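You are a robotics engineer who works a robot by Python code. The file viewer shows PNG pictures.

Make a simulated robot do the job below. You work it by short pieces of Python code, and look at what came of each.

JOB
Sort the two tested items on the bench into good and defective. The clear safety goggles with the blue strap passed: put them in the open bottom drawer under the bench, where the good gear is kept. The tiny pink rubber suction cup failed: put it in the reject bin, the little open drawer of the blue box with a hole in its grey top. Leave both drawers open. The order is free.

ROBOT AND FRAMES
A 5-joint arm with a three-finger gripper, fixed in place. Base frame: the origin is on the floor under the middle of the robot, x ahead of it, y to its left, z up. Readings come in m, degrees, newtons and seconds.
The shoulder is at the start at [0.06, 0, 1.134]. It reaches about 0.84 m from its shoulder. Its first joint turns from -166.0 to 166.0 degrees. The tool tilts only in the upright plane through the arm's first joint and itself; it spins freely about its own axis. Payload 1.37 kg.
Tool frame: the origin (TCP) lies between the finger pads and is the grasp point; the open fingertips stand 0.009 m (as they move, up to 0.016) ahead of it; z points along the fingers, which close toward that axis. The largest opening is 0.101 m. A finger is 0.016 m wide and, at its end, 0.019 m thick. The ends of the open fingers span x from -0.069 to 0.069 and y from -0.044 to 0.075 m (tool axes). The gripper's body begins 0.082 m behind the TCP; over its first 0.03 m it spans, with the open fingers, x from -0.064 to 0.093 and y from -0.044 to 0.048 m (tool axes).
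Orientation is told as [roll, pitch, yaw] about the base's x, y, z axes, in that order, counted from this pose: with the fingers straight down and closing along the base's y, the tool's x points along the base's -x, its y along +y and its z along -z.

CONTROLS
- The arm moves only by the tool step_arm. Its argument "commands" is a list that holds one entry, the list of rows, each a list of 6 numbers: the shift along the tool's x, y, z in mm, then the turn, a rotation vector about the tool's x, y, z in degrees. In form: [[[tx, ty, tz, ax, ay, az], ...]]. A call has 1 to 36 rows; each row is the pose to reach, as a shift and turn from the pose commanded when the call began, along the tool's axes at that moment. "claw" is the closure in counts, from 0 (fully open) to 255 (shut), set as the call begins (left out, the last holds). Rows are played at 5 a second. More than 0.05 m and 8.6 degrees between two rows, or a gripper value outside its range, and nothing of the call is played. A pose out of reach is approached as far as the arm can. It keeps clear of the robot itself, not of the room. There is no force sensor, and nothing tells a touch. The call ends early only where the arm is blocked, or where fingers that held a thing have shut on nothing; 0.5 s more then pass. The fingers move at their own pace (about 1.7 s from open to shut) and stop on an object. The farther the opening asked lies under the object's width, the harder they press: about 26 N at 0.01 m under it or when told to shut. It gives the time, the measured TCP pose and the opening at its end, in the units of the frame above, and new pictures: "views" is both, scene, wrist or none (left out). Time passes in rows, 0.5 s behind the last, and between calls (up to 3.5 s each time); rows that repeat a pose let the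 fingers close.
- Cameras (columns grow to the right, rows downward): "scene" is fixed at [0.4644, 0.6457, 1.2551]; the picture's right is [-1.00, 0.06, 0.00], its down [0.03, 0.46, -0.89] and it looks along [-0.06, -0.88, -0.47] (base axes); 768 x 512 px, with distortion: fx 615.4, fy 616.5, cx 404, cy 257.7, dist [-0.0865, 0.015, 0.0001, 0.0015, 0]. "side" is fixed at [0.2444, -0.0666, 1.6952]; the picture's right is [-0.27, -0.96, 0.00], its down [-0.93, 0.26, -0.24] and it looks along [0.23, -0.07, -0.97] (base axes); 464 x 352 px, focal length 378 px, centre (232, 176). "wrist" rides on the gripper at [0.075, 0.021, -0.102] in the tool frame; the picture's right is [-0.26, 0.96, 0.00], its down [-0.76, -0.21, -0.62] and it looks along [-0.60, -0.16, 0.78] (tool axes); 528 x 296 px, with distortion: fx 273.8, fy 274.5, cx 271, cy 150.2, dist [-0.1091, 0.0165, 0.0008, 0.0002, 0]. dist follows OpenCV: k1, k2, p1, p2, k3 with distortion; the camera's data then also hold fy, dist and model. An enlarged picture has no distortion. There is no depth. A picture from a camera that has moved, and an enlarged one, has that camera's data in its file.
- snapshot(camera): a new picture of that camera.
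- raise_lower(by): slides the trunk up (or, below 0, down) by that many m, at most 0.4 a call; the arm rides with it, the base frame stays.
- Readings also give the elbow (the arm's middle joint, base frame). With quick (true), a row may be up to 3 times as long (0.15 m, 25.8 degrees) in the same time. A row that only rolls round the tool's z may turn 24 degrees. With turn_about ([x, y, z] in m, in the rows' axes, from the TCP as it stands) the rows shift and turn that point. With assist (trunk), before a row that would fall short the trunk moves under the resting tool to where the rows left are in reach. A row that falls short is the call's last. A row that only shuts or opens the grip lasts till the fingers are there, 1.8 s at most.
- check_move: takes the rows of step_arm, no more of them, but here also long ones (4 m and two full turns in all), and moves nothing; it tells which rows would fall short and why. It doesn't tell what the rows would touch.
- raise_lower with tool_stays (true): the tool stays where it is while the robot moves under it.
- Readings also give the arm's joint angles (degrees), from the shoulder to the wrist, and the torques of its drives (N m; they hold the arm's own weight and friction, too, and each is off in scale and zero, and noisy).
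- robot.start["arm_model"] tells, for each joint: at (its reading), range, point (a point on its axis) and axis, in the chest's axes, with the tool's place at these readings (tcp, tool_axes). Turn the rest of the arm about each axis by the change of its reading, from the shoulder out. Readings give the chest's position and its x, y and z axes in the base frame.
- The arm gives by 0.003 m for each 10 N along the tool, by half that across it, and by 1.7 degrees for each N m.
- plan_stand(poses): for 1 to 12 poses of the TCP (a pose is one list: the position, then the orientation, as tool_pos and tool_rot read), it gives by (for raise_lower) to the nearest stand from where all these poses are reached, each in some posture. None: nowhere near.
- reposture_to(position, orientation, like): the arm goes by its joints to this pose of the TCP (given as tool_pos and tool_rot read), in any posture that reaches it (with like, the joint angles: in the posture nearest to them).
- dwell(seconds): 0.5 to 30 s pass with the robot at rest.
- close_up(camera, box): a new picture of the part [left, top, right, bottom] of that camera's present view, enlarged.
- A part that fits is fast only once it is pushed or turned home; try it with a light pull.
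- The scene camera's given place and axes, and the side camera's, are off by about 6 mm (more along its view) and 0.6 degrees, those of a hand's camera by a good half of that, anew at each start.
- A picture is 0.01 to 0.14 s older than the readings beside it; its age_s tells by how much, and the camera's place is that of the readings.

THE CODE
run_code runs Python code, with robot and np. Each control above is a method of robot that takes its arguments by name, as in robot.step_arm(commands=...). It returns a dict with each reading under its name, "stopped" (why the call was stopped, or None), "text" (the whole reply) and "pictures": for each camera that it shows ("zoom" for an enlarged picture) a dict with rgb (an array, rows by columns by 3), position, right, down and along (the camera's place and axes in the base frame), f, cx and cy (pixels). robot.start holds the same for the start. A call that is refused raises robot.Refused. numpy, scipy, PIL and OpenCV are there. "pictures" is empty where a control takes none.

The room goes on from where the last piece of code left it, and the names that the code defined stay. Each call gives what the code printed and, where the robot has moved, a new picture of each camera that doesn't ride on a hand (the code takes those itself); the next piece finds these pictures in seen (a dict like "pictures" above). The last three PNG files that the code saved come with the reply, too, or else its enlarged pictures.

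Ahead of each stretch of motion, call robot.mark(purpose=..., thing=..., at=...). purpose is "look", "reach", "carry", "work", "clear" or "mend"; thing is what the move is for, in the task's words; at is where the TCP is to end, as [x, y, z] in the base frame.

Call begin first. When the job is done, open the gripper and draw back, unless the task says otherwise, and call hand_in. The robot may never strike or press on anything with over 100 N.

Request:
begin()

```text
The code runs in /workdir/runs/start0.
time_s: 0.0
tool_pos: [0.1727, -0.4105, 1.0619]
tool_rot: [0.0, 0.0, 0.0]
grip_width: 0.0985
joint angles: [74.6, 27.7, 0.0, 96.7, 0.0, 55.6, -74.5]
joint torques: [0.37, -13.75, -0.98, -4.68, -0.02, 0.16, -0.03]
elbow: [0.1075, -0.1843, 1.4158]
trunk travel left (down, up): [-0.533, 0.057]
chest position: [-0.001, -0.0006, 1.1353]
chest axes: [[1.0, -0.0002, 0.0008], [0.0002, 1.0, 0.0004], [-0.0008, -0.0004, 1.0]]
at 0 s; pictures: scene, side
```

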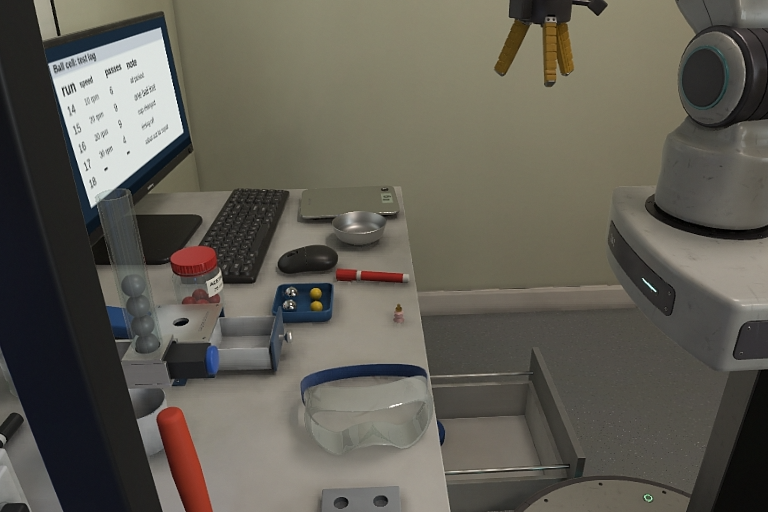

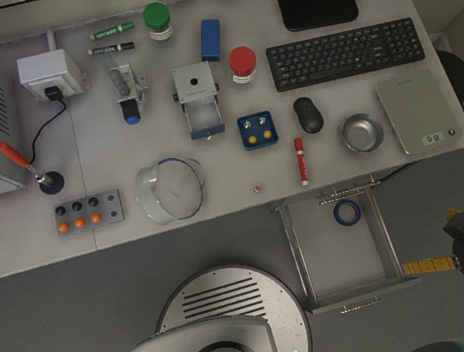

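```python
import json
from PIL import Image
S=robot.start
for k,v in S.items():
    if k!='pictures': print(k,':',v)
for c,p in S['pictures'].items():
    print(c,{k:v for k,v in p.items() if k!='rgb'})
r=robot.close_up(camera='scene',box=[280,270,460,470]); Image.fromarray(r['pictures']['zoom']['rgb']).save('a.png'); print({k:v for k,v in r['pictures']['zoom'].items() if k!='rgb'})
r=robot.close_up(camera='side',box=[110,40,320,240]); Image.fromarray(r['pictures']['zoom']['rgb']).save('b.png')
r=robot.snapshot(camera='wrist'); Image.fromarray(r['pictures']['wrist']['rgb']).save('c.png'); print({k:v for k,v in r['pictures']['wrist'].items() if k!='rgb'})
```

```text
stopped : None
text : time_s: 0.0
tool_pos: [0.1727, -0.4105, 1.0619]
tool_rot: [0.0, 0.0, 0.0]
grip_width: 0.0985
joint angles: [74.6, 27.7, 0.0, 96.7, 0.0, 55.6, -74.5]
joint torques: [0.37, -13.75, -0.98, -4.68, -0.02, 0.16, -0.03]
elbow: [0.1075, -0.1843, 1.4158]
trunk travel left (down, up): [-0.533, 0.057]
chest position: [-0.001, -0.0006, 1.1353]
chest axes: [[1.0, -0.0002, 0.0008], [0.0002, 1.0, 0.0004], [-0.0008, -0.0004, 1.0]]
time_s : 0.0
tool_pos : [0.1727, -0.4105, 1.0619]
tool_rot : [0.0, 0.0, 0.0]
grip_width : 0.0985
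joint angles : [74.6, 27.7, 0.0, 96.7, 0.0, 55.6, -74.5]
joint torques : [0.37, -13.75, -0.98, -4.68, -0.02, 0.16, -0.03]
elbow : [0.1075, -0.1843, 1.4158]
trunk travel left (down, up) : [-0.533, 0.057]
chest position : [-0.001, -0.0006, 1.1353]
chest axes : [[1.0, -0.0002, 0.0008], [0.0002, 1.0, 0.0004], [-0.0008, -0.0004, 1.0]]
arm_model : {'at': [74.55, 27.69, 0.0, 96.7, 0.0, 55.6, -74.54], 'range': [[-164.0, 164.0], [-84.0, 118.0], [0.0, 0.0], [2.0, 147.0], [0.0, 0.0], [-115.0, 115.0], [-172.0, 172.0]], 'point': [[0.0608, 0.0004, -0.1563], [0.0609, 0.0004, 0.0], [0.0735, -0.0449, 0.0898], [0.1112, -0.1806, 0.2829], [0.135, -0.2667, 0.2642], [0.1742, -0.4091, 0.1631], [0.1742, -0.4091, 0.0931]], 'axis': [[-0.0008, -0.0004, -1.0], [0.9639, 0.2663, -0.0009], [0.0, 0.0, 0.0], [0.9639, 0.2663, -0.0009], [0.0, 0.0, 0.0], [0.9639, 0.2663, -0.0009], [-0.0008, -0.0004, -1.0]], 'slides': [False, False, False, False, False, False, False], 'tcp': [0.174, -0.4092, -0.0718], 'tool_axes': [[-1.0, 0.0002, 0.0008], [0.0002, 1.0, -0.0004], [-0.0008, -0.0004, -1.0]]}
scene {'position': array([0.4644, 0.6457, 1.2551]), 'right': array([-0.9981,  0.0622,  0.    ]), 'down': array([ 0.029 ,  0.4645, -0.8851]), 'along': array([-0.0551, -0.8834, -0.4654]), 'f': 615.4, 'cx': 404.0, 'cy': 257.7, 'fy': 616.5, 'dist': array([-0.0865,  0.015 ,  0.0001,  0.0015,  0.    ]), 'model': 'radial', 'age_s': 0.114}
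wrist {'position': array([ 0.0977, -0.3893,  1.1625]), 'right': array([0.2655, 0.9641, 0.0018]), 'down': array([ 0.7547, -0.209 ,  0.6219]), 'along': array([ 0.6   , -0.1637, -0.7831]), 'f': 273.8, 'cx': 271.0, 'cy': 150.2, 'fy': 274.5, 'dist': array([-0.1091,  0.0165,  0.0008,  0.0002,  0.    ]), 'model': 'radial', 'age_s': 0.049}
side {'position': array([ 0.2444, -0.0666,  1.6952]), 'right': array([-0.2711, -0.9625,  0.    ]), 'down': array([-0.9343,  0.2632, -0.2406]), 'along': array([ 0.2316, -0.0652, -0.9706]), 'f': 378.4, 'cx': 232.0, 'cy': 176.0, 'age_s': 0.092}
{'position': array([0.4644, 0.6457, 1.2551]), 'right': array([-0.9981,  0.0622,  0.    ]), 'down': array([ 0.029 ,  0.4645, -0.8851]), 'along': array([-0.0551, -0.8834, -0.4654]), 'f': 1554.2, 'cx': 471.6, 'cy': -31.1, 'age_s': 0.114}
{'position': array([ 0.0977, -0.3893,  1.1625]), 'right': array([0.2655, 0.9641, 0.0018]), 'down': array([ 0.7547, -0.209 ,  0.6219]), 'along': array([ 0.6   , -0.1637, -0.7831]), 'f': 273.8, 'cx': 271.0, 'cy': 150.2, 'fy': 274.5, 'dist': array([-0.1091,  0.0165,  0.0008,  0.0002,  0.    ]), 'model': 'radial', 'age_s': 0.049}
at 0 s; pictures: a.png, b.png, c.png
```

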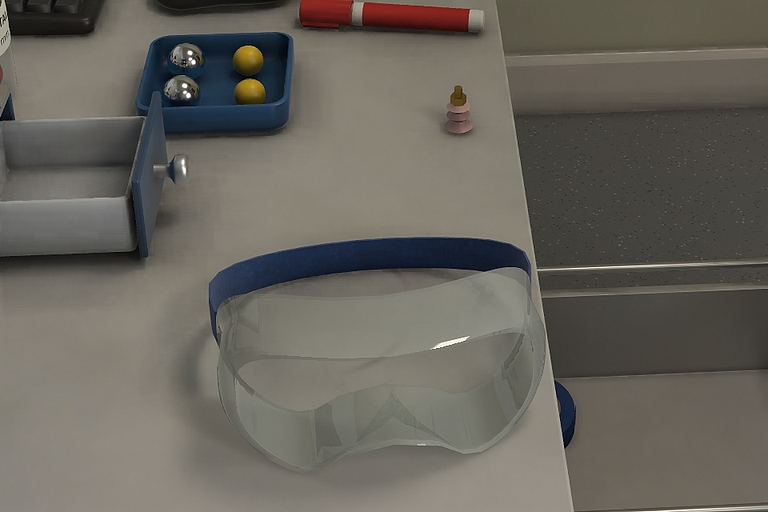

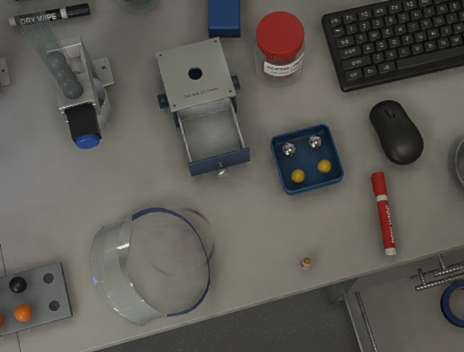

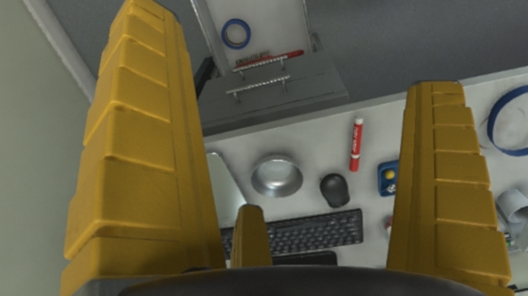

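```python
import cv2
from scipy.spatial.transform import Rotation as Rot
def ray(p,u,v):
    fx=p['f']; fy=p.get('fy',fx)
    if 'dist' in p and p['dist'] is not None:
        K=np.array([[fx,0,p['cx']],[0,fy,p['cy']],[0,0,1.]])
        x,y=cv2.undistortPoints(np.array([[[u,v]]],float),K,np.array(p['dist'],float))[0,0]
    else:
        x=(u-p['cx'])/fx;y=(v-p['cy'])/fy
    d=np.array(p['right'])*x+np.array(p['down'])*y+np.array(p['along'])
    return np.array(p['position'],float),d/np.linalg.norm(d)
def atz(p,u,v,z):
    o,d=ray(p,u,v);return o+d*(z-o[2])/d[2]
def tri(*obs):
    A=np.zeros((3,3));b=np.zeros(3);rs=[]
    for p,u,v in obs:
        o,d=ray(p,u,v);M=np.eye(3)-np.outer(d,d);A+=M;b+=M@o;rs.append((o,M))
    X=np.linalg.solve(A,b)
    return X.round(4),[round(float(np.linalg.norm(M@(X-o))),4) for o,M in rs]
def proj(p,X):
    X=np.atleast_2d(X)-np.array(p['position'])
    c=np.stack([X@np.array(p['right']),X@np.array(p['down']),X@np.array(p['along'])],1)
    fx=p['f']; fy=p.get('fy',fx)
    K=np.array([[fx,0,p['cx']],[0,fy,p['cy']],[0,0,1.]])
    d=np.array(p['dist'],float) if p.get('dist') is not None else np.zeros(5)
    return cv2.projectPoints(c.astype(float),np.zeros(3),np.zeros(3),K,d)[0][:,0]
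def zoom(cam,box,name,up=1):
    p=robot.close_up(camera=cam,box=box)['pictures']['zoom']
    if up!=1:
        p=dict(p);p['rgb']=cv2.resize(p['rgb'],None,fx=up,fy=up,interpolation=cv2.INTER_CUBIC)
        p['f']*=up;p['cx']=(p['cx']+.5)*up-.5;p['cy']=(p['cy']+.5)*up-.5
        if 'fy' in p:p['fy']*=up
    Image.fromarray(p['rgb']).save(name);return p
P0=S['pictures']
zs_g=zoom('side',[120,145,220,235],'a.png',2)
zs_d=zoom('side',[262,165,442,325],'b.png',2)
zc_d=zoom('scene',[400,330,620,512],'c.png')
```

```text
at 0 s; pictures: a.png, b.png, c.png
```

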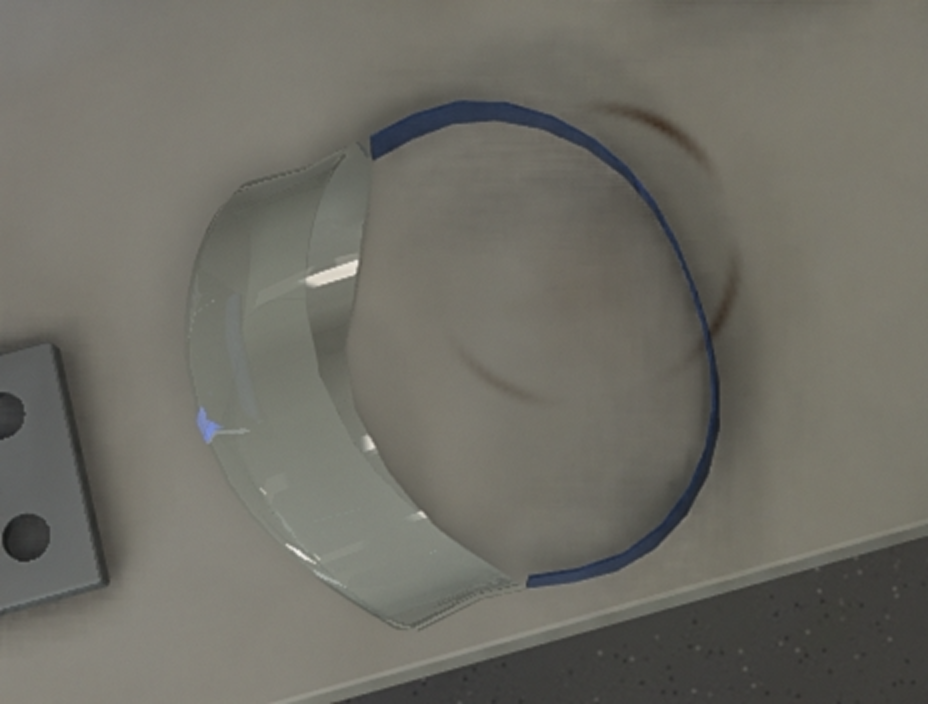

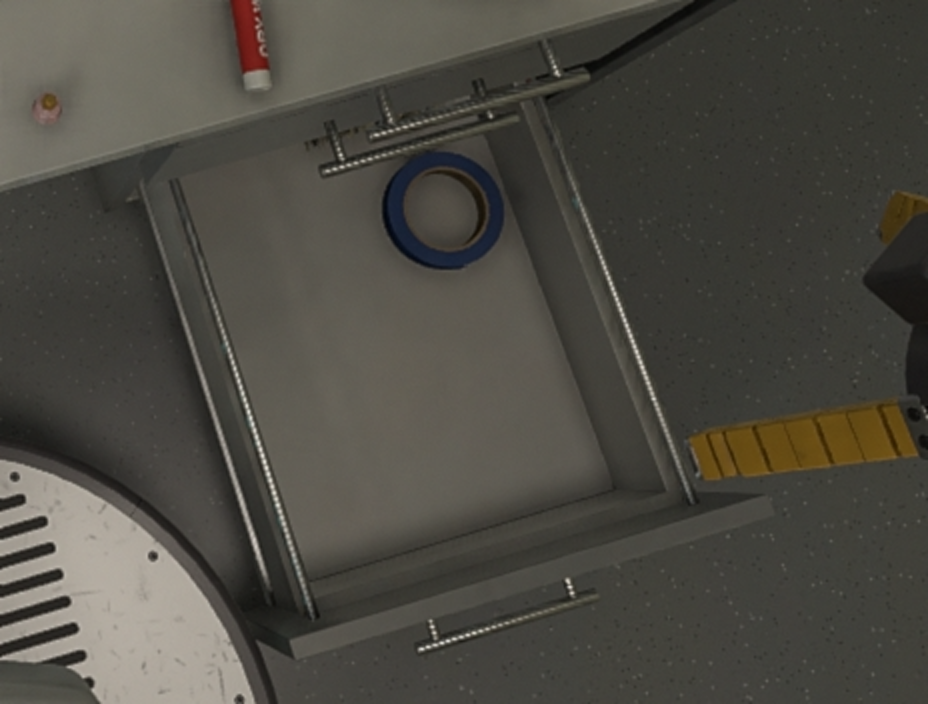

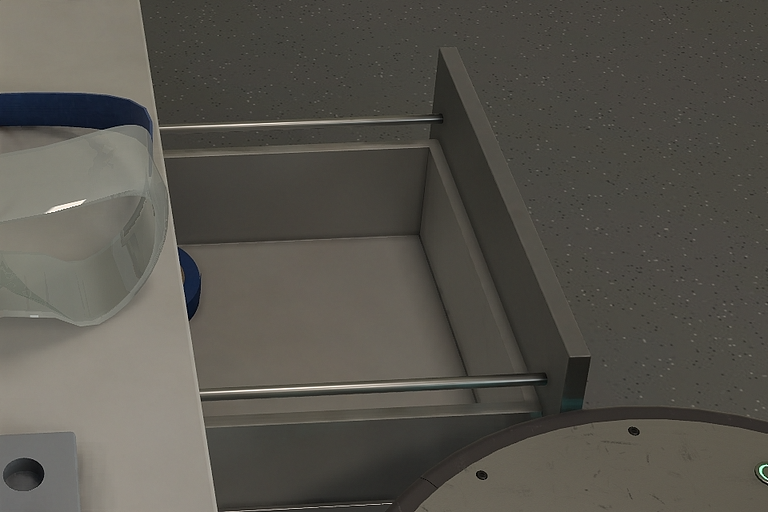

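```python
print('front panel far top outer',tri((zc_d,456,47),(zs_d,773,513)))
print('front panel far top inner',tri((zc_d,441,47),(zs_d,765,495)))
print('front panel near top outer',tri((zc_d,590,357),(zs_d,296,658)))
print('front panel near top inner',tri((zc_d,570,357),(zs_d,290,638)))
print('far rail end',tri((zc_d,441,118),(zs_d,692,502)))
print('near rail end',tri((zc_d,546,379),(zs_d,314,617)))
print('floor far corner',tri((zc_d,419,235),(zs_d,612,488)))
print('box top far corner',tri((zc_d,428,148),(zs_d,666,492)))
zs_c=zoom('side',[232,170,282,210],'a.png',2)
zc_c=zoom('scene',[360,290,440,340],'b.png')
zc_g=zoom('scene',[285,350,450,465],'c.png')
```

```text
front panel far top outer (array([ 0.0067, -0.7342,  0.2344]), [0.0056, 0.0056])
front panel far top inner (array([ 0.0227, -0.7326,  0.2363]), [0.0054, 0.0054])
front panel near top outer (array([ 0.0083, -0.3079,  0.2408]), [0.0044, 0.0044])
front panel near top inner (array([ 0.0247, -0.308 ,  0.2417]), [0.0044, 0.0044])
far rail end (array([ 0.0253, -0.697 ,  0.1735]), [0.0053, 0.0053])
near rail end (array([ 0.0257, -0.3437,  0.1801]), [0.0049, 0.0049])
floor far corner (array([ 0.0372, -0.6882,  0.0262]), [0.006, 0.006])
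box top far corner (array([ 0.0358, -0.6923,  0.1389]), [0.0045, 0.0045])
at 0 s; pictures: a.png, b.png, c.png
```

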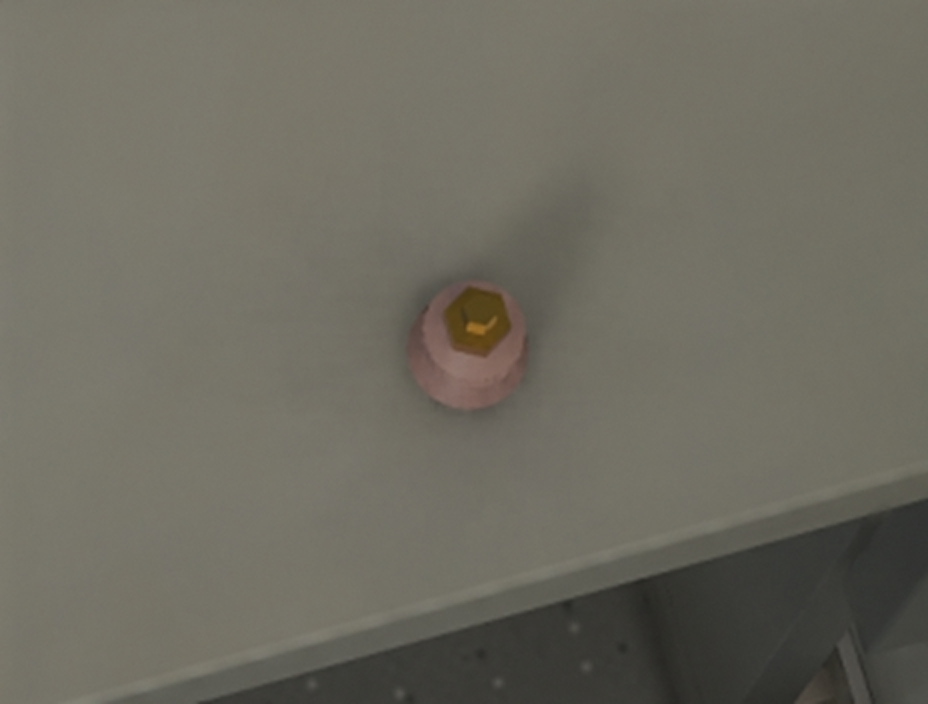

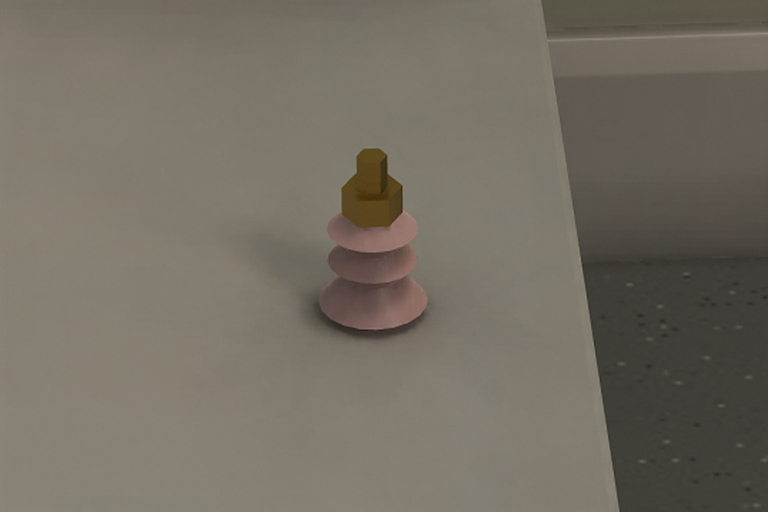

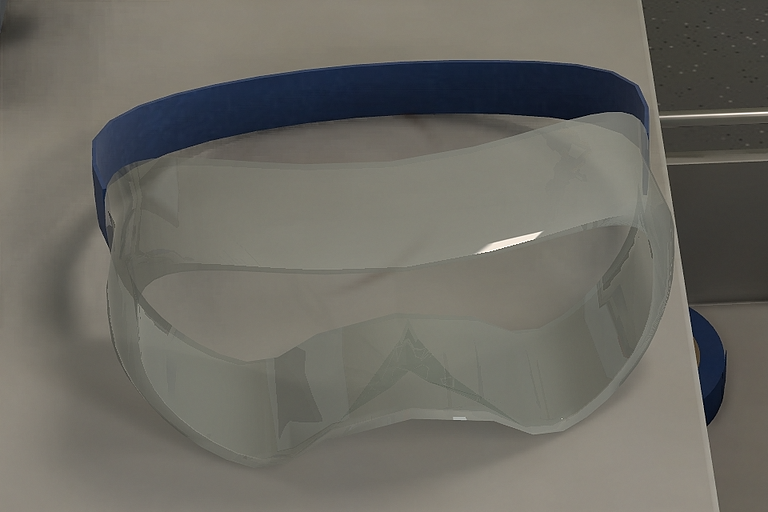

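```python
print('cup top',tri((zc_c,372,155),(zs_c,480,309)))
print('cup base',tri((zc_c,373,300),(zs_c,468,351)))
zs_b=zoom('side',[160,55,290,160],'a.png',2)
zc_b=zoom('scene',[150,265,345,390],'b.png')
zw1=zoom('wrist',[170,0,370,130],'c.png',2)
```

```text
cup top (array([ 0.4234, -0.1871,  0.7332]), [0.0026, 0.0026])
cup base (array([ 0.4233, -0.1871,  0.7043]), [0.0024, 0.0024])
at 0 s; pictures: a.png, b.png, c.png
```

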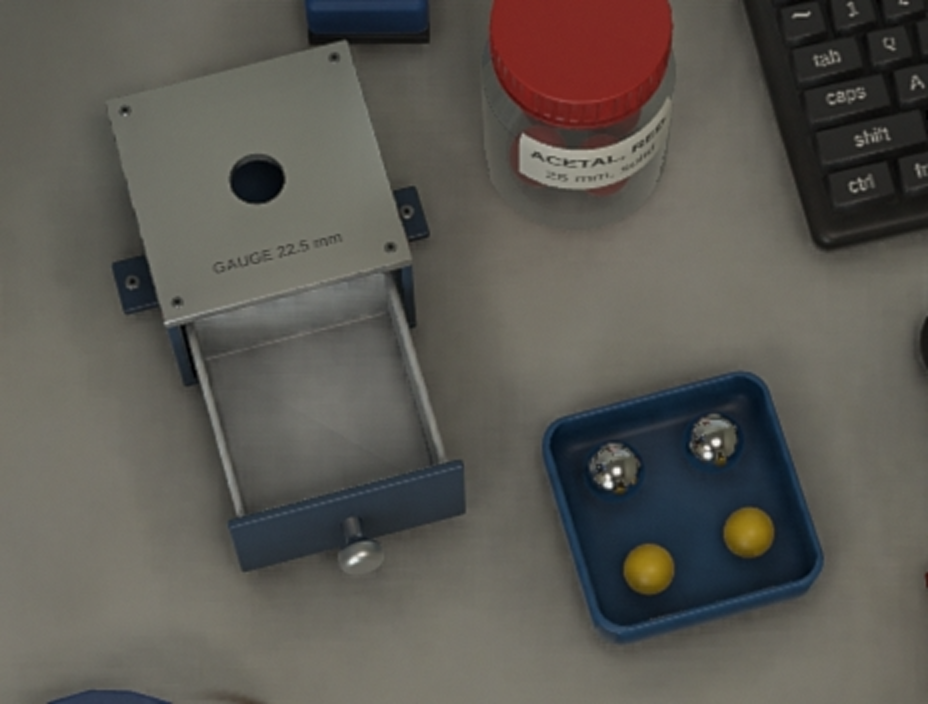

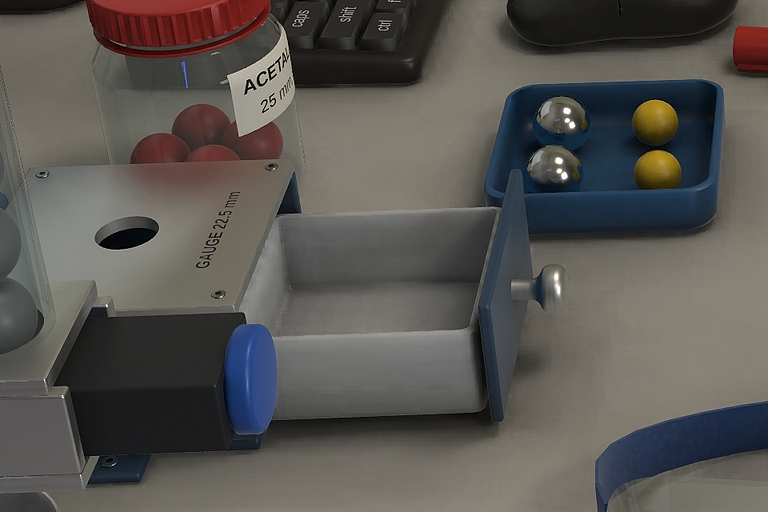

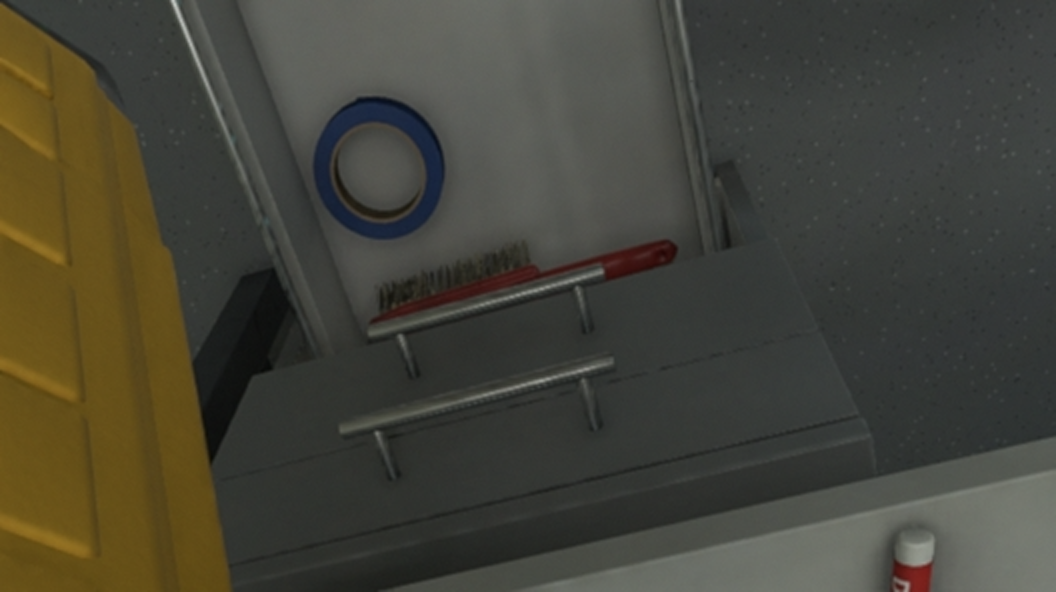

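```python
zw2=zoom('wrist',[290,110,410,205],'a.png',2)
zc_m=zoom('scene',[270,205,425,310],'b.png')
zs_m=zoom('side',[270,85,400,195],'c.png',2)
```

```text
at 0 s; pictures: a.png, b.png, c.png
```

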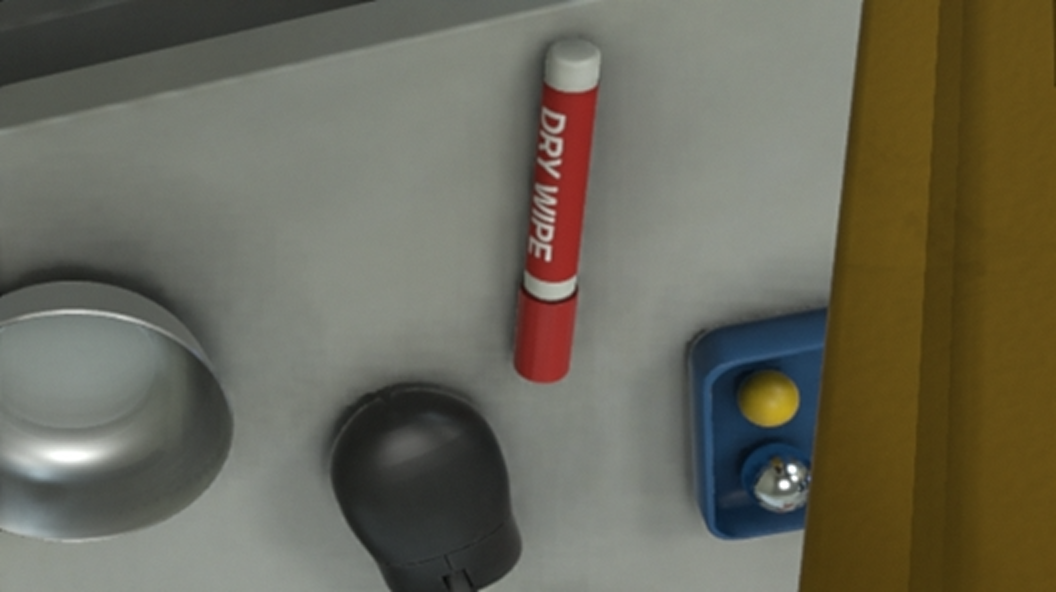

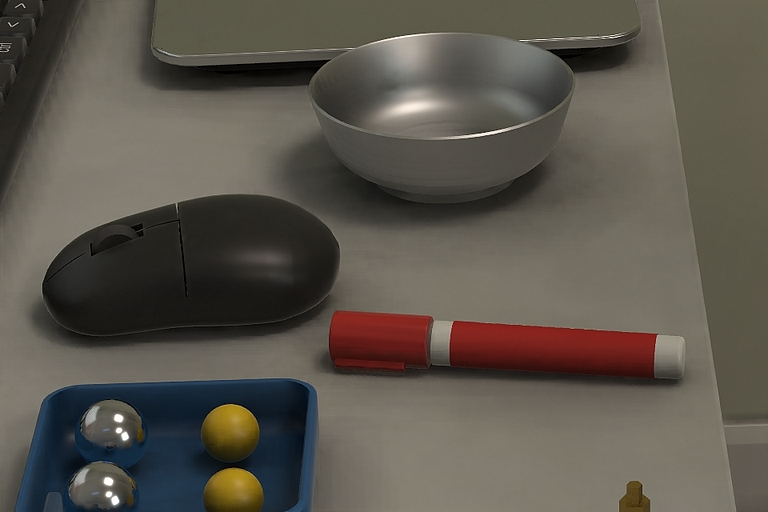

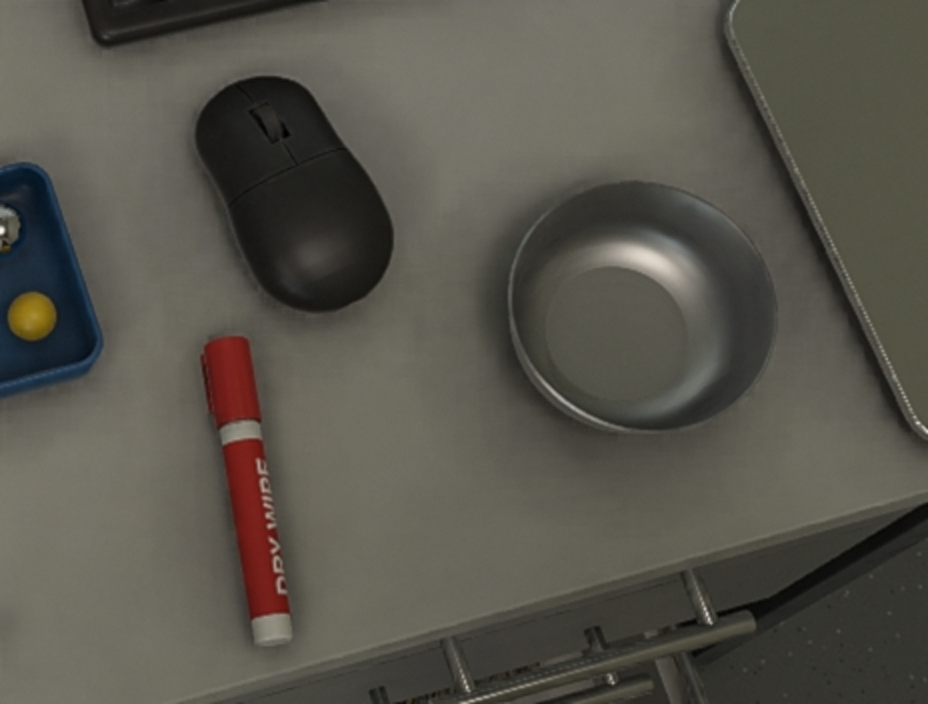

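```python
zc_h=zoom('scene',[470,0,630,105],'a.png')
zs_h=zoom('side',[380,200,464,290],'b.png',2)
zw3=zoom('wrist',[0,0,528,296],'c.png',2)
```

```text
at 0 s; pictures: a.png, b.png, c.png
```

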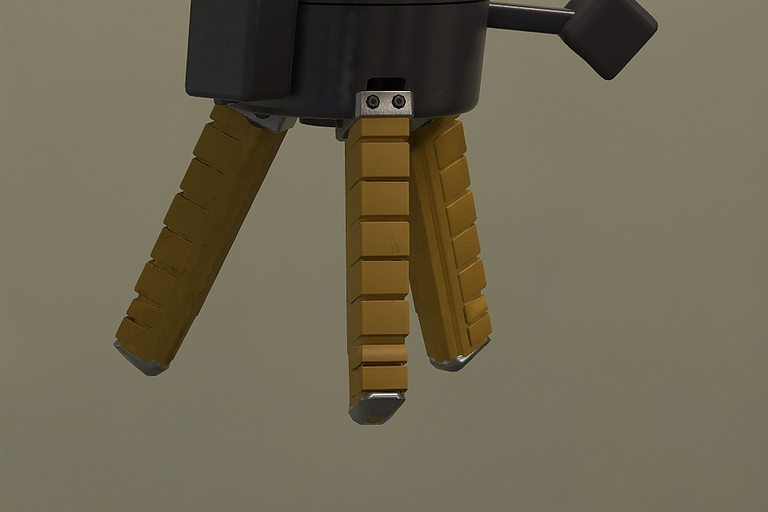

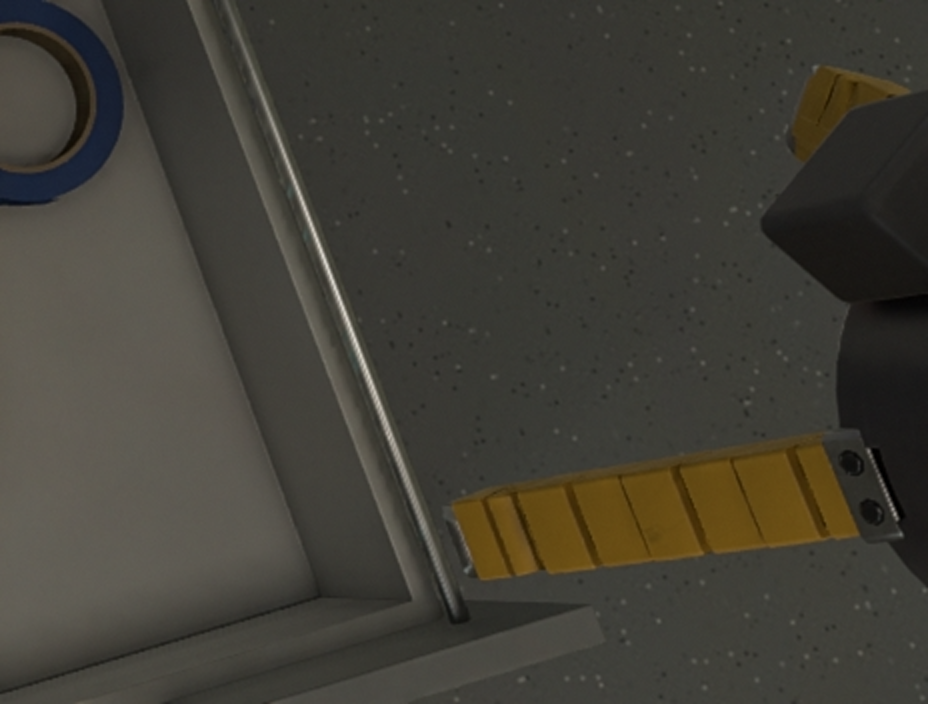

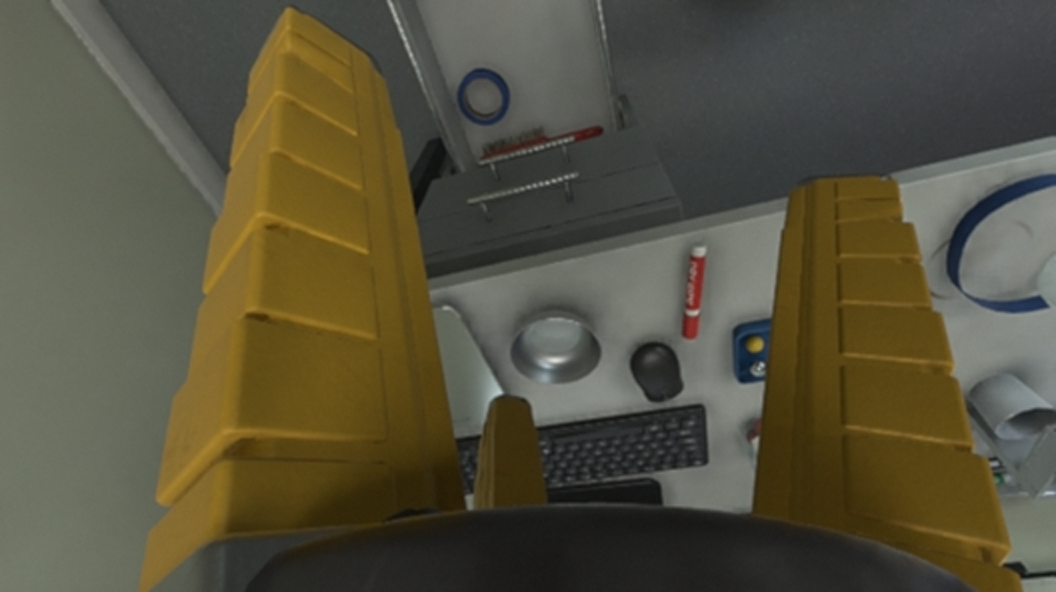

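```python
from scipy.optimize import least_squares
R0=np.diag([-1.,1,-1])
def Rtool(rpy): return Rot.from_euler('xyz',rpy,degrees=True).as_matrix()@R0
def tag(p,cam,st=None):
    p['cam']=cam
    if cam=='wrist': p['Rt']=Rtool(st['tool_rot']);p['tp']=np.array(st['tool_pos'])
    return p
for p in (zc_d,zc_c,zc_g,zc_b,zc_m,zc_h,P0['scene']): tag(p,'scene')
for p in (zs_d,zs_c,zs_g,zs_b,zs_m,zs_h,P0['side']): tag(p,'side')
for p in (zw1,zw2,zw3,P0['wrist']): tag(p,'wrist',S)
OBS={
'cuptop':[(zc_c,372,155),(zs_c,480,309)],
'cupbase':[(zc_c,373,300),(zs_c,468,351)],
'y1':[(zc_b,655,122),(zs_b,749,532),(zw2,769,398)],
's1':[(zc_b,561,123),(zs_b,715,440)],
'y2':[(zc_b,657,173),(zs_b,649,569)],
'hole':[(zc_b,127,233),(zs_b,257,179)],
'sc1':[(zc_b,272,167),(zs_b,390,247)],
'sc2':[(zc_b,219,294),(zs_b,177,301)],
'sc3':[(zc_b,42,175),(zs_b,334,57)],
'band':[(zc_m,441,344),(zs_m,240,431),(zw2,550,281)],
'g1':[(zc_h,373,102),(zs_h,851,462)],
'g2':[(zc_h,398,102),(zs_h,872,511)],
'h1':[(zw1,340,431),(zs_d,589,76)],
'h2':[(zw1,613,362),(zs_d,369,136)],
'h3':[(zw1,369,332),(zs_d,518,120)],
'h4':[(zw1,604,272),(zs_d,321,171)],
'tape':[(zw1,379,171),(zs_d,445,210)],
'p1':[(zc_d,456,47),(zs_d,773,513)],
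'p2':[(zc_d,441,47),(zs_d,765,495)],
'p3':[(zc_d,590,357),(zs_d,296,658)],
'p4':[(zc_d,570,357),(zs_d,290,638)],
'r1':[(zc_d,441,118),(zs_d,692,502)],
'r2':[(zc_d,546,379),(zs_d,314,617)],
'fl':[(zc_d,419,235),(zs_d,612,488)],
'bt':[(zc_d,428,148),(zs_d,666,492)],
'bf1':[(zc_b,516,170),(zs_b,462,462)],
'bf2':[(zc_b,484,306),(zs_b,230,522)],
}
CI={'scene':0,'side':1,'wrist':2}
def corr(p,c):
    q=dict(p);k=CI[p['cam']];dt=c[6*k:6*k+3];dr=c[6*k+3:6*k+6]
    if p['cam']=='wrist': dt=p['Rt']@dt;dr=p['Rt']@dr
    R=Rot.from_rotvec(dr).as_matrix()
    q['position']=np.array(p['position'])+dt
    for a in('right','down','along'): q[a]=R@np.array(p[a])
    return q
def BA(extra=None):
    names=list(OBS)
    X0=np.array([tri(*OBS[n])[0] for n in names])
    sig=np.array([.005]*3+[.007]*3+[.005]*3+[.007]*3+[.0025]*3+[.004]*3)
    def f(v):
        c=v[:18];X=dict(zip(names,v[18:].reshape(-1,3)));res=list(c/sig)
        for n in names:
            for p,u,w in OBS[n]:
                s=max(1.5,p['f']*(0.0015 if p['cam']=='wrist' else 0.0005))
                res+=list((proj(corr(p,c),X[n])[0]-[u,w])/s)
        res+=[(X['p1'][2]-X['p3'][2])/.001,(X['p2'][2]-X['p4'][2])/.001,(X['r1'][2]-X['r2'][2])/.001,
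              (X['sc1'][2]-X['sc2'][2])/.0005,(X['sc1'][2]-X['sc3'][2])/.0005,(X['h1'][2]-X['h2'][2])/.002,
              ((X['g1'][0]+X['g2'][0])/2-0.1727)/.001,(X['fl'][0]-X['bt'][0])/.001,(X['fl'][1]-X['bt'][1])/.001]
        if extra: res+=extra(X,c)
        return np.array(res)
    s=least_squares(f,np.r_[np.zeros(18),X0.ravel()],x_scale=0.005,loss='soft_l1',f_scale=2)
    return s.x[:18],dict(zip(names,s.x[18:].reshape(-1,3))),s
C,X,s=BA()
print(s.cost,C.reshape(3,6).round(4))
for n in X: print(n,X[n].round(4),tri(*[(corr(p,C),u,v) for p,u,v in OBS[n]])[1])
```

```text
6.920408158457485 [[-0.0008 -0.0001  0.002  -0.0087 -0.0022  0.0041]
 [ 0.0028  0.0036 -0.0022  0.0036  0.0001 -0.001 ]
 [-0.0003 -0.0008 -0.      0.0004 -0.0002  0.0013]]
cuptop [ 0.4252 -0.1785  0.7497] [0.0002, 0.0002]
cupbase [ 0.425  -0.1785  0.7215] [0.0004, 0.0004]
y1 [ 0.561  -0.2471  0.7337] [0.0002, 0.0001, 0.0002]
s1 [ 0.6014 -0.245   0.736 ] [0.0001, 0.0001]
y2 [ 0.557  -0.2042  0.7341] [0.0003, 0.0003]
hole [ 0.7384 -0.0945  0.7834] [0.0001, 0.0001]
sc1 [ 0.6954 -0.1372  0.7839] [0.0001, 0.0001]
sc2 [ 0.6957 -0.0518  0.7841] [0.0002, 0.0002]
sc3 [ 0.7814 -0.1372  0.7837] [0.0, 0.0]
band [ 0.49   -0.3166  0.7278] [0.0007, 0.0005, 0.0002]
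g1 [ 0.177  -0.3626  1.1528] [0.0001, 0.0001]
g2 [ 0.1682 -0.3628  1.1527] [0.0, 0.0]
h1 [ 0.3794 -0.5878  0.5146] [0.0002, 0.0002]
h2 [ 0.3809 -0.4197  0.5145] [0.0003, 0.0003]
h3 [ 0.3775 -0.585   0.3681] [0.0003, 0.0003]
h4 [ 0.3812 -0.4178  0.367 ] [0.0002, 0.0002]
tape [ 0.3403 -0.593   0.0972] [0.0004, 0.0004]
p1 [ 0.0208 -0.7068  0.274 ] [0.0003, 0.0003]
p2 [ 0.0362 -0.7056  0.2753] [0.0001, 0.0001]
p3 [ 0.0205 -0.2945  0.2741] [0.0002, 0.0002]
p4 [ 0.0365 -0.2945  0.2752] [0.0002, 0.0002]
r1 [ 0.039  -0.6704  0.2153] [0.0, 0.0]
r2 [ 0.0377 -0.3292  0.2154] [0.0005, 0.0005]
fl [ 0.05   -0.6639  0.0697] [0.0002, 0.0002]
bt [ 0.0497 -0.6642  0.1837] [0.001, 0.001]
bf1 [ 0.6043 -0.141   0.7766] [0.0001, 0.0001]
bf2 [ 0.6044 -0.0489  0.7775] [0.0003, 0.0003]
at 0 s; pictures: none, as the robot has not moved
```

```python
def Z(p,u,v,z): return atz(corr(p,C),u,v,z).round(4)
def T(*o): return tri(*[(corr(p,C),u,v) for p,u,v in o])
print('bin far wall top front',T((zc_b,498,208),(zs_b,443,462)))
print('bin near wall top front',T((zc_b,474,331),(zs_b,241,515)))
print('bin floor far back corner',T((zc_b,289,283),(zs_b,388,314)))
for uv in [(443,462),(241,515),(390,275),(190,325)]: print('rim',Z(zs_b,*uv,0.765))
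for uv in [(388,314),(205,360)]: print('floor',Z(zs_b,*uv,0.727))
print('strap end +x',T((zc_g,106,192),(zs_g,371,137)))
for z in (0.76,0.77,0.79):
    print(z,[tuple(Z(zs_g,*uv,z)[:2]) for uv in [(371,137),(527,576),(718,400),(470,101)]])
for uv in [(275,704),(928,520)]: print('bench edge',Z(zs_g,*uv,0.72))
print('drawer floor', Z(zs_d,303,583,0.07),Z(zs_d,612,488,0.07),Z(zs_d,490,140,0.07),'tape',Z(zs_d,455,268,0.097), 'brush',Z(zw1,380,288,0.08),Z(zw1,675,245,0.08))
print('base',[Z(P0['side'],u,v,0.28) for u,v in [(225,265),(300,310),(312,345),(160,315)]])
zc_g2=zoom('scene',[290,355,370,460],'a.png',1)
zc_g3=zoom('scene',[365,355,445,460],'b.png',1)
zw_g=zoom('wrist',[440,70,528,170],'c.png',2)
tag(zc_g2,'scene');tag(zc_g3,'scene');tag(zw_g,'wrist',S);
```

```text
bin far wall top front (array([ 0.6116, -0.1349,  0.7633]), [0.0, 0.0])
bin near wall top front (array([ 0.6106, -0.0535,  0.7641]), [0.001, 0.001])
bin floor far back corner (array([ 0.6937, -0.1329,  0.7328]), [0.0015, 0.0015])
rim [ 0.6109 -0.1348  0.765 ]
rim [ 0.6112 -0.0535  0.765 ]
rim [ 0.6931 -0.1356  0.765 ]
rim [ 0.694  -0.0539  0.765 ]
floor [ 0.6948 -0.1332  0.727 ]
floor [ 0.6956 -0.0556  0.727 ]
strap end +x (array([0.5534, 0.0493, 0.7669]), [0.0001, 0.0001])
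0.76 [(np.float64(0.5558), np.float64(0.0501)), (np.float64(0.4017), np.float64(0.0354)), (np.float64(0.44), np.float64(-0.0371)), (np.float64(0.5589), np.float64(0.016))]
0.77 [(np.float64(0.5525), np.float64(0.0489)), (np.float64(0.4), np.float64(0.0344)), (np.float64(0.4379), np.float64(-0.0373)), (np.float64(0.5556), np.float64(0.0152))]
0.79 [(np.float64(0.5459), np.float64(0.0465)), (np.float64(0.3967), np.float64(0.0322)), (np.float64(0.4338), np.float64(-0.0379)), (np.float64(0.5489), np.float64(0.0135))]
bench edge [0.3901 0.1288 0.72  ]
bench edge [ 0.3902 -0.0926  0.72  ]
drawer floor [ 0.0489 -0.3553  0.07  ] [ 0.0508 -0.6626  0.07  ] [ 0.3953 -0.6683  0.07  ] tape [ 0.285  -0.5828  0.097 ] brush [ 0.4421 -0.6313  0.08  ] [ 0.4765 -0.3597  0.08  ]
base [array([ 0.2703, -0.038 ,  0.28  ]), array([ 0.0489, -0.2517,  0.28  ]), array([-0.0715, -0.2557,  0.28  ]), array([0.1672, 0.2287, 0.28  ])]
at 0 s; pictures: a.png, b.png, c.png
```

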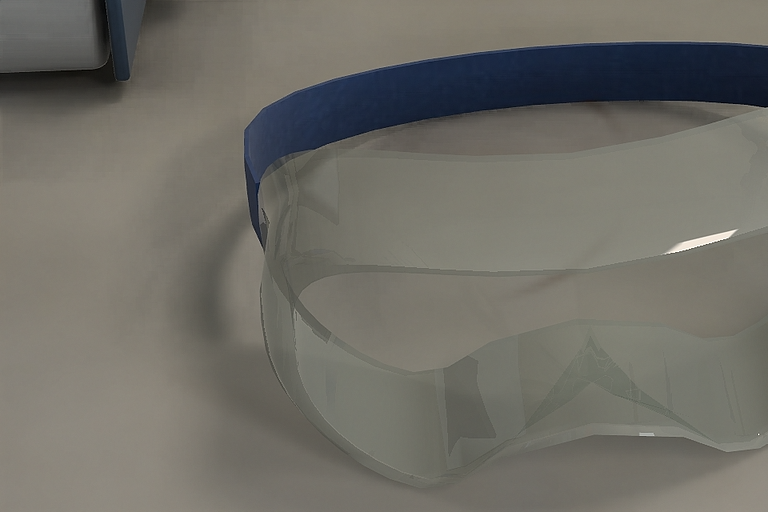

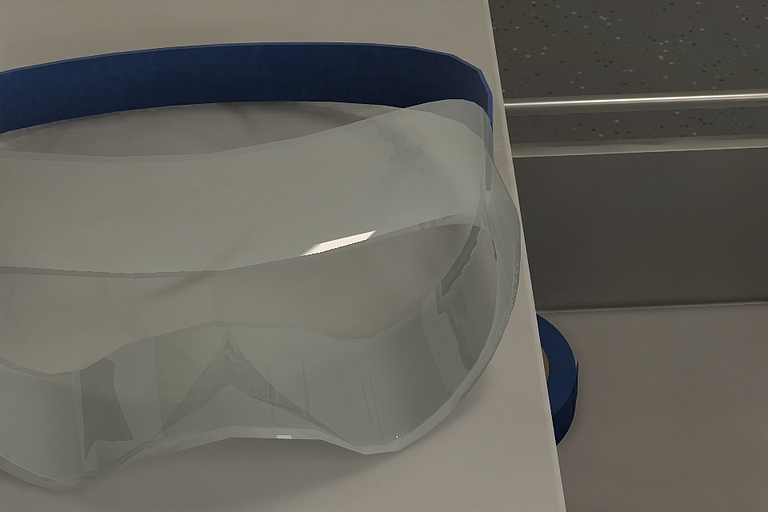

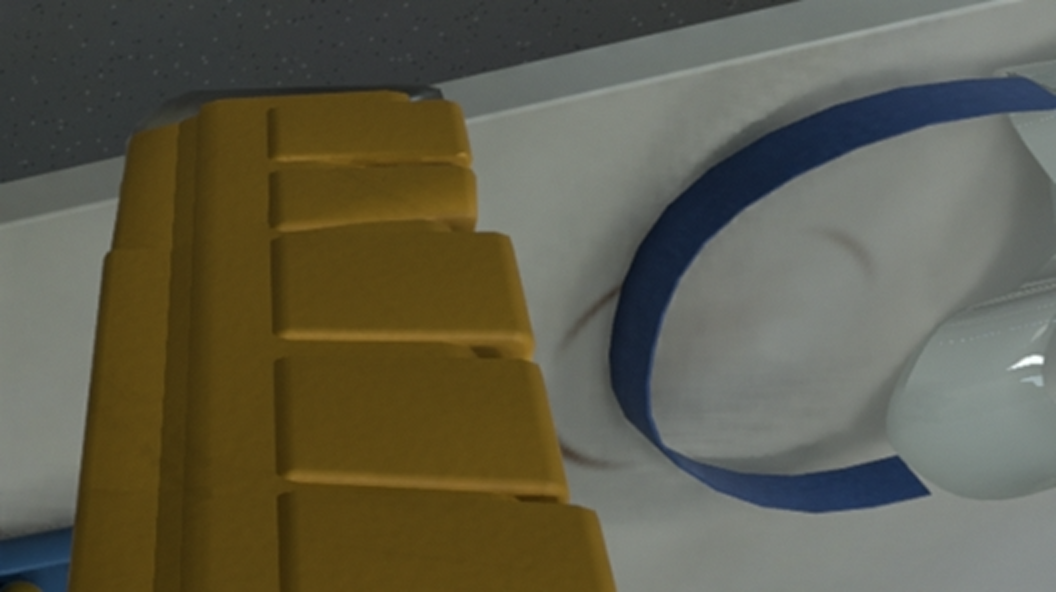

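```python
def curve(pa,pts,pb,cb,zs=np.arange(0.71,0.83,0.0005)):
    cb=np.array(cb,float);out=[]
    for uv in pts:
        Xs=np.array([atz(corr(pa,C),*uv,z) for z in zs]);q=proj(corr(pb,C),Xs)
        e=np.abs(q[:,1]-np.interp(q[:,0],cb[:,0],cb[:,1]));out.append(Xs[e.argmin()])
    return np.array(out).round(4)
rear=curve(zs_g,[(318,205),(307,260),(310,320),(320,375),(345,425),(380,478),(430,520),(490,565)],zc_g,[(110,185),(135,160),(180,157),(250,163),(330,165),(400,161),(470,148),(540,128),(600,113),(635,115)])
front=curve(zs_g,[(253,235),(243,300),(243,370),(252,430),(280,490),(320,550)],zc_g,[(150,282),(190,268),(250,267),(330,272),(400,269),(480,256),(560,234),(620,223)])
low=curve(zs_g,[(203,240),(187,320),(192,390),(215,455),(260,520),(310,568)],zc_g,[(130,380),(180,430),(255,466),(300,455),(330,437),(410,420),(490,422),(530,434),(565,430),(620,385)])
strap=curve(zs_g,[(560,122),(640,185),(690,275),(718,400),(700,490),(650,552)],zc_g,[(93,140),(110,118),(180,95),(280,74),(380,64),(470,60),(560,62),(610,70),(640,88)])
print(rear,front,low,strap,sep='\n')
for poses in ([[0.425,-0.1785,0.74,0,0,60],[0.652,-0.094,0.75,0,0,90],[0.652,-0.094,0.83,0,0,90],[0.47,0.09,0.77,0,0,178]],
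              [[0.16,-0.46,0.12,0,0,178]],[[0.16,-0.46,0.12,0,0,90]],[[0.21,-0.50,0.12,0,0,90]],[[0.16,-0.55,0.12,0,0,0]]):
    try: print(robot.plan_stand(poses=poses)['text'])
    except Exception as e: print(e)
```

```text
[[0.5281 0.0674 0.792 ]
 [0.5107 0.0742 0.795 ]
 [0.4915 0.0774 0.796 ]
 [0.4734 0.0781 0.797 ]
 [0.4561 0.0743 0.7965]
 [0.4372 0.0677 0.7965]
 [0.4212 0.0566 0.792 ]
 [0.4046 0.0433 0.7815]]
[[0.5295 0.0921 0.7745]
 [0.5078 0.0988 0.7805]
 [0.4854 0.1034 0.782 ]
 [0.4654 0.1045 0.784 ]
 [0.4445 0.1001 0.7845]
 [0.4231 0.0925 0.7835]]
[[0.5394 0.1122 0.7515]
 [0.5173 0.1248 0.742 ]
 [0.4926 0.1272 0.747 ]
 [0.469  0.1241 0.7495]
 [0.4464 0.1166 0.7395]
 [0.4292 0.1068 0.7265]]
[[ 0.5469 -0.0102  0.7505]
 [ 0.521  -0.0301  0.7425]
 [ 0.4872 -0.0383  0.7405]
 [ 0.4436 -0.0366  0.7425]
 [ 0.4153 -0.0237  0.749 ]
 [ 0.3993 -0.0036  0.755 ]]
by: None
by: -0.5
by: -0.5
by: None
by: None
at 0 s; pictures: scene, side
```

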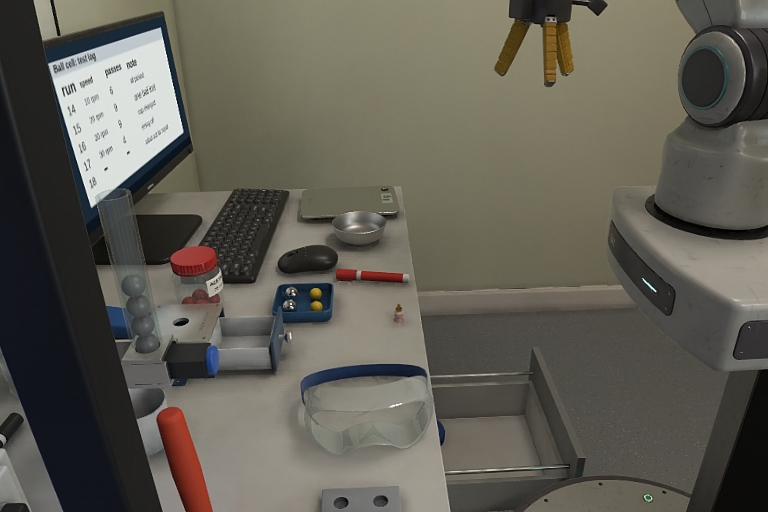

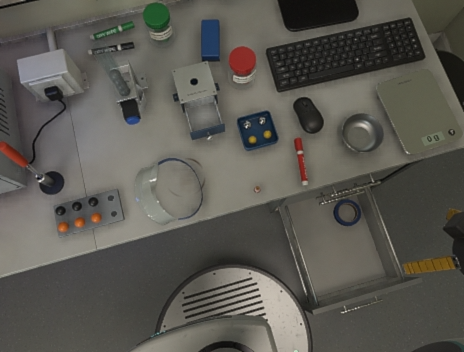

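```python
from scipy.interpolate import CubicSpline
AX=np.array([0.0598,-0.0002])
def Rp(p,yaw,lean):
    r=np.r_[np.array(p[:2])-AX,0];r/=np.linalg.norm(r);t=np.cross([0,0,1],r)
    return Rot.from_rotvec(-t*np.radians(lean)).as_matrix()@Rot.from_euler('z',yaw,degrees=True).as_matrix()@R0
def rpy(R): return Rot.from_matrix(R@R0).as_euler('xyz',degrees=True)
def ik(q,zs):
    p=np.array(q[:3]);d=p[:2]-AX;az=np.degrees(np.arctan2(d[1],d[0]));l=np.radians(q[4])
    r=np.linalg.norm(d)-0.235*np.sin(l);z=p[2]+0.235*np.cos(l)-zs;D=np.hypot(r,z);a,b=0.3396,0.2656
    e=np.degrees(np.arccos(np.clip((D*D-a*a-b*b)/(2*a*b),-1,1)))
    u=np.degrees(np.arctan2(r,z)-np.arctan2(b*np.sin(np.radians(e)),a+b*np.cos(np.radians(e))))
    j2=u-5.9;j4=e+13.5
    return np.round([-az,j2,j4,180-q[4]-j2-j4,-q[3]+az,D],3)
cmd=np.array([*S['tool_pos'],0,0.]);last=S
def bez(ctrl,n=400):
    from math import comb
    c=np.array(ctrl,float);k=len(c)-1;t=np.linspace(0,1,n)[:,None]
    return sum(comb(k,i)*t**i*(1-t)**(k-i)*c[i] for i in range(k+1))
def timed(path,v=0.035,w=7.5,ramp=3,nmin=3):
    d=np.diff(path,axis=0)
    c=np.maximum(np.linalg.norm(d[:,:3],axis=1)/v,np.hypot(d[:,3],d[:,4])/w)+1e-9
    s=np.r_[0,np.cumsum(c)]
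    n=nmin
    while True:
        i=np.arange(n)+.5;vel=np.minimum(1,np.minimum(i,n-i)/ramp)
        if vel.sum()>=s[-1]:break
        n+=1
    ss=np.cumsum(vel)/vel.sum()*s[-1]
    return np.stack([np.interp(ss,s,path[:,k]) for k in range(5)],1)
def rows(qs):
    Rc=Rp(cmd[:3],cmd[3],cmd[4])
    return [[*map(float,(Rc.T@(q[:3]-cmd[:3])*1000).round(2)),*map(float,Rot.from_matrix(Rc.T@Rp(q[:3],q[3],q[4])).as_rotvec(degrees=True).round(3))] for q in np.array(qs,float)]
def go(qs,claw=None,views=None):
    global cmd,last
    kw={}
    if claw is not None:kw['claw']=int(claw)
    if views:kw['views']=views
    last=robot.step_arm(commands=[rows(qs)],**kw);cmd=np.array(qs[-1],float)
    print(last['text']);print('stopped',last['stopped'],'| cmd',cmd.round(4),rpy(Rp(cmd[:3],cmd[3],cmd[4])).round(1))
    return last
def zz(cam,box,name,up=None):
    return tag(zoom(cam,box,name,up or (1 if cam=='scene' else 2)),cam,last)
def zat(cam,Xp,half,name):
    p=tag(dict(robot.snapshot(camera=cam)['pictures'][cam]),cam,last)
    u,v=proj(corr(p,C),np.array(Xp))[0];H,W=p['rgb'].shape[:2];hh=half*H/W
    u=np.clip(u,half,W-half);v=np.clip(v,hh,H-hh)
    return zz(cam,[int(u-half),int(v-hh),int(u+half),int(v+hh)],name)
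for q in ([0.425,-0.1785,0.742,75,0],[0.652,-0.094,0.83,120,5],[0.652,-0.094,0.755,120,5],[0.47,0.1,0.75,184,0]): print(ik(q,1.004))
print(ik([0.18,-0.43,0.1,184,0],0.65), ik([0.18,-0.43,0.85,184,0],1.004))
print(ik(cmd,1.1353))
```

```text
[  26.023   47.503  109.859   22.638 -101.023    0.407]
[   9.      64.212   45.431   65.357 -129.       0.582]
[   9.      70.752   47.413   56.835 -129.       0.579]
[ -13.727   47.784  105.789   26.426 -170.273    0.423]
[  74.376   96.98    64.906   18.114 -258.376    0.546] [  74.376   38.222   97.178   44.601 -258.376    0.454]
[ 74.615  27.899  96.708  55.394 -74.615   0.455]
at 0 s; pictures: none, as the robot has not moved
```

```python
robot.mark(purpose='reach',thing='pink rubber suction cup',at=[0.425,-0.1785,0.743])
r=robot.raise_lower(by=-0.13);print(r['text'])
cmd[2]-=0.13
tgt=[0.425,-0.1785,0.785,90,0]
qs=timed(bez([cmd,[0.33,-0.33,0.92,40,0],[0.425,-0.1785,0.87,90,0],tgt]),v=0.04,w=8)
print(len(qs));print(robot.check_move(commands=[rows(qs)])['text'])
```

```text
time_s: 2.1
tool_pos: [0.1727, -0.4105, 0.9327]
tool_rot: [0.0, -0.1, 0.0]
grip_width: 0.0985
joint angles: [74.5, 27.7, 0.0, 96.6, 0.0, 55.7, -74.5]
joint torques: [1.0, -13.5, -1.48, -4.76, 0.07, 0.02, -0.13]
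elbow: [0.1108, -0.1817, 1.2858]
trunk travel left (down, up): [-0.403, 0.187]
chest position: [-0.0008, 0.0002, 1.0052]
chest axes: [[1.0, 0.0, 0.0008], [0.0, 1.0, 0.0004], [-0.0008, -0.0004, 1.0]]
15
every row is in reach
at 2 s; pictures: scene, side
```

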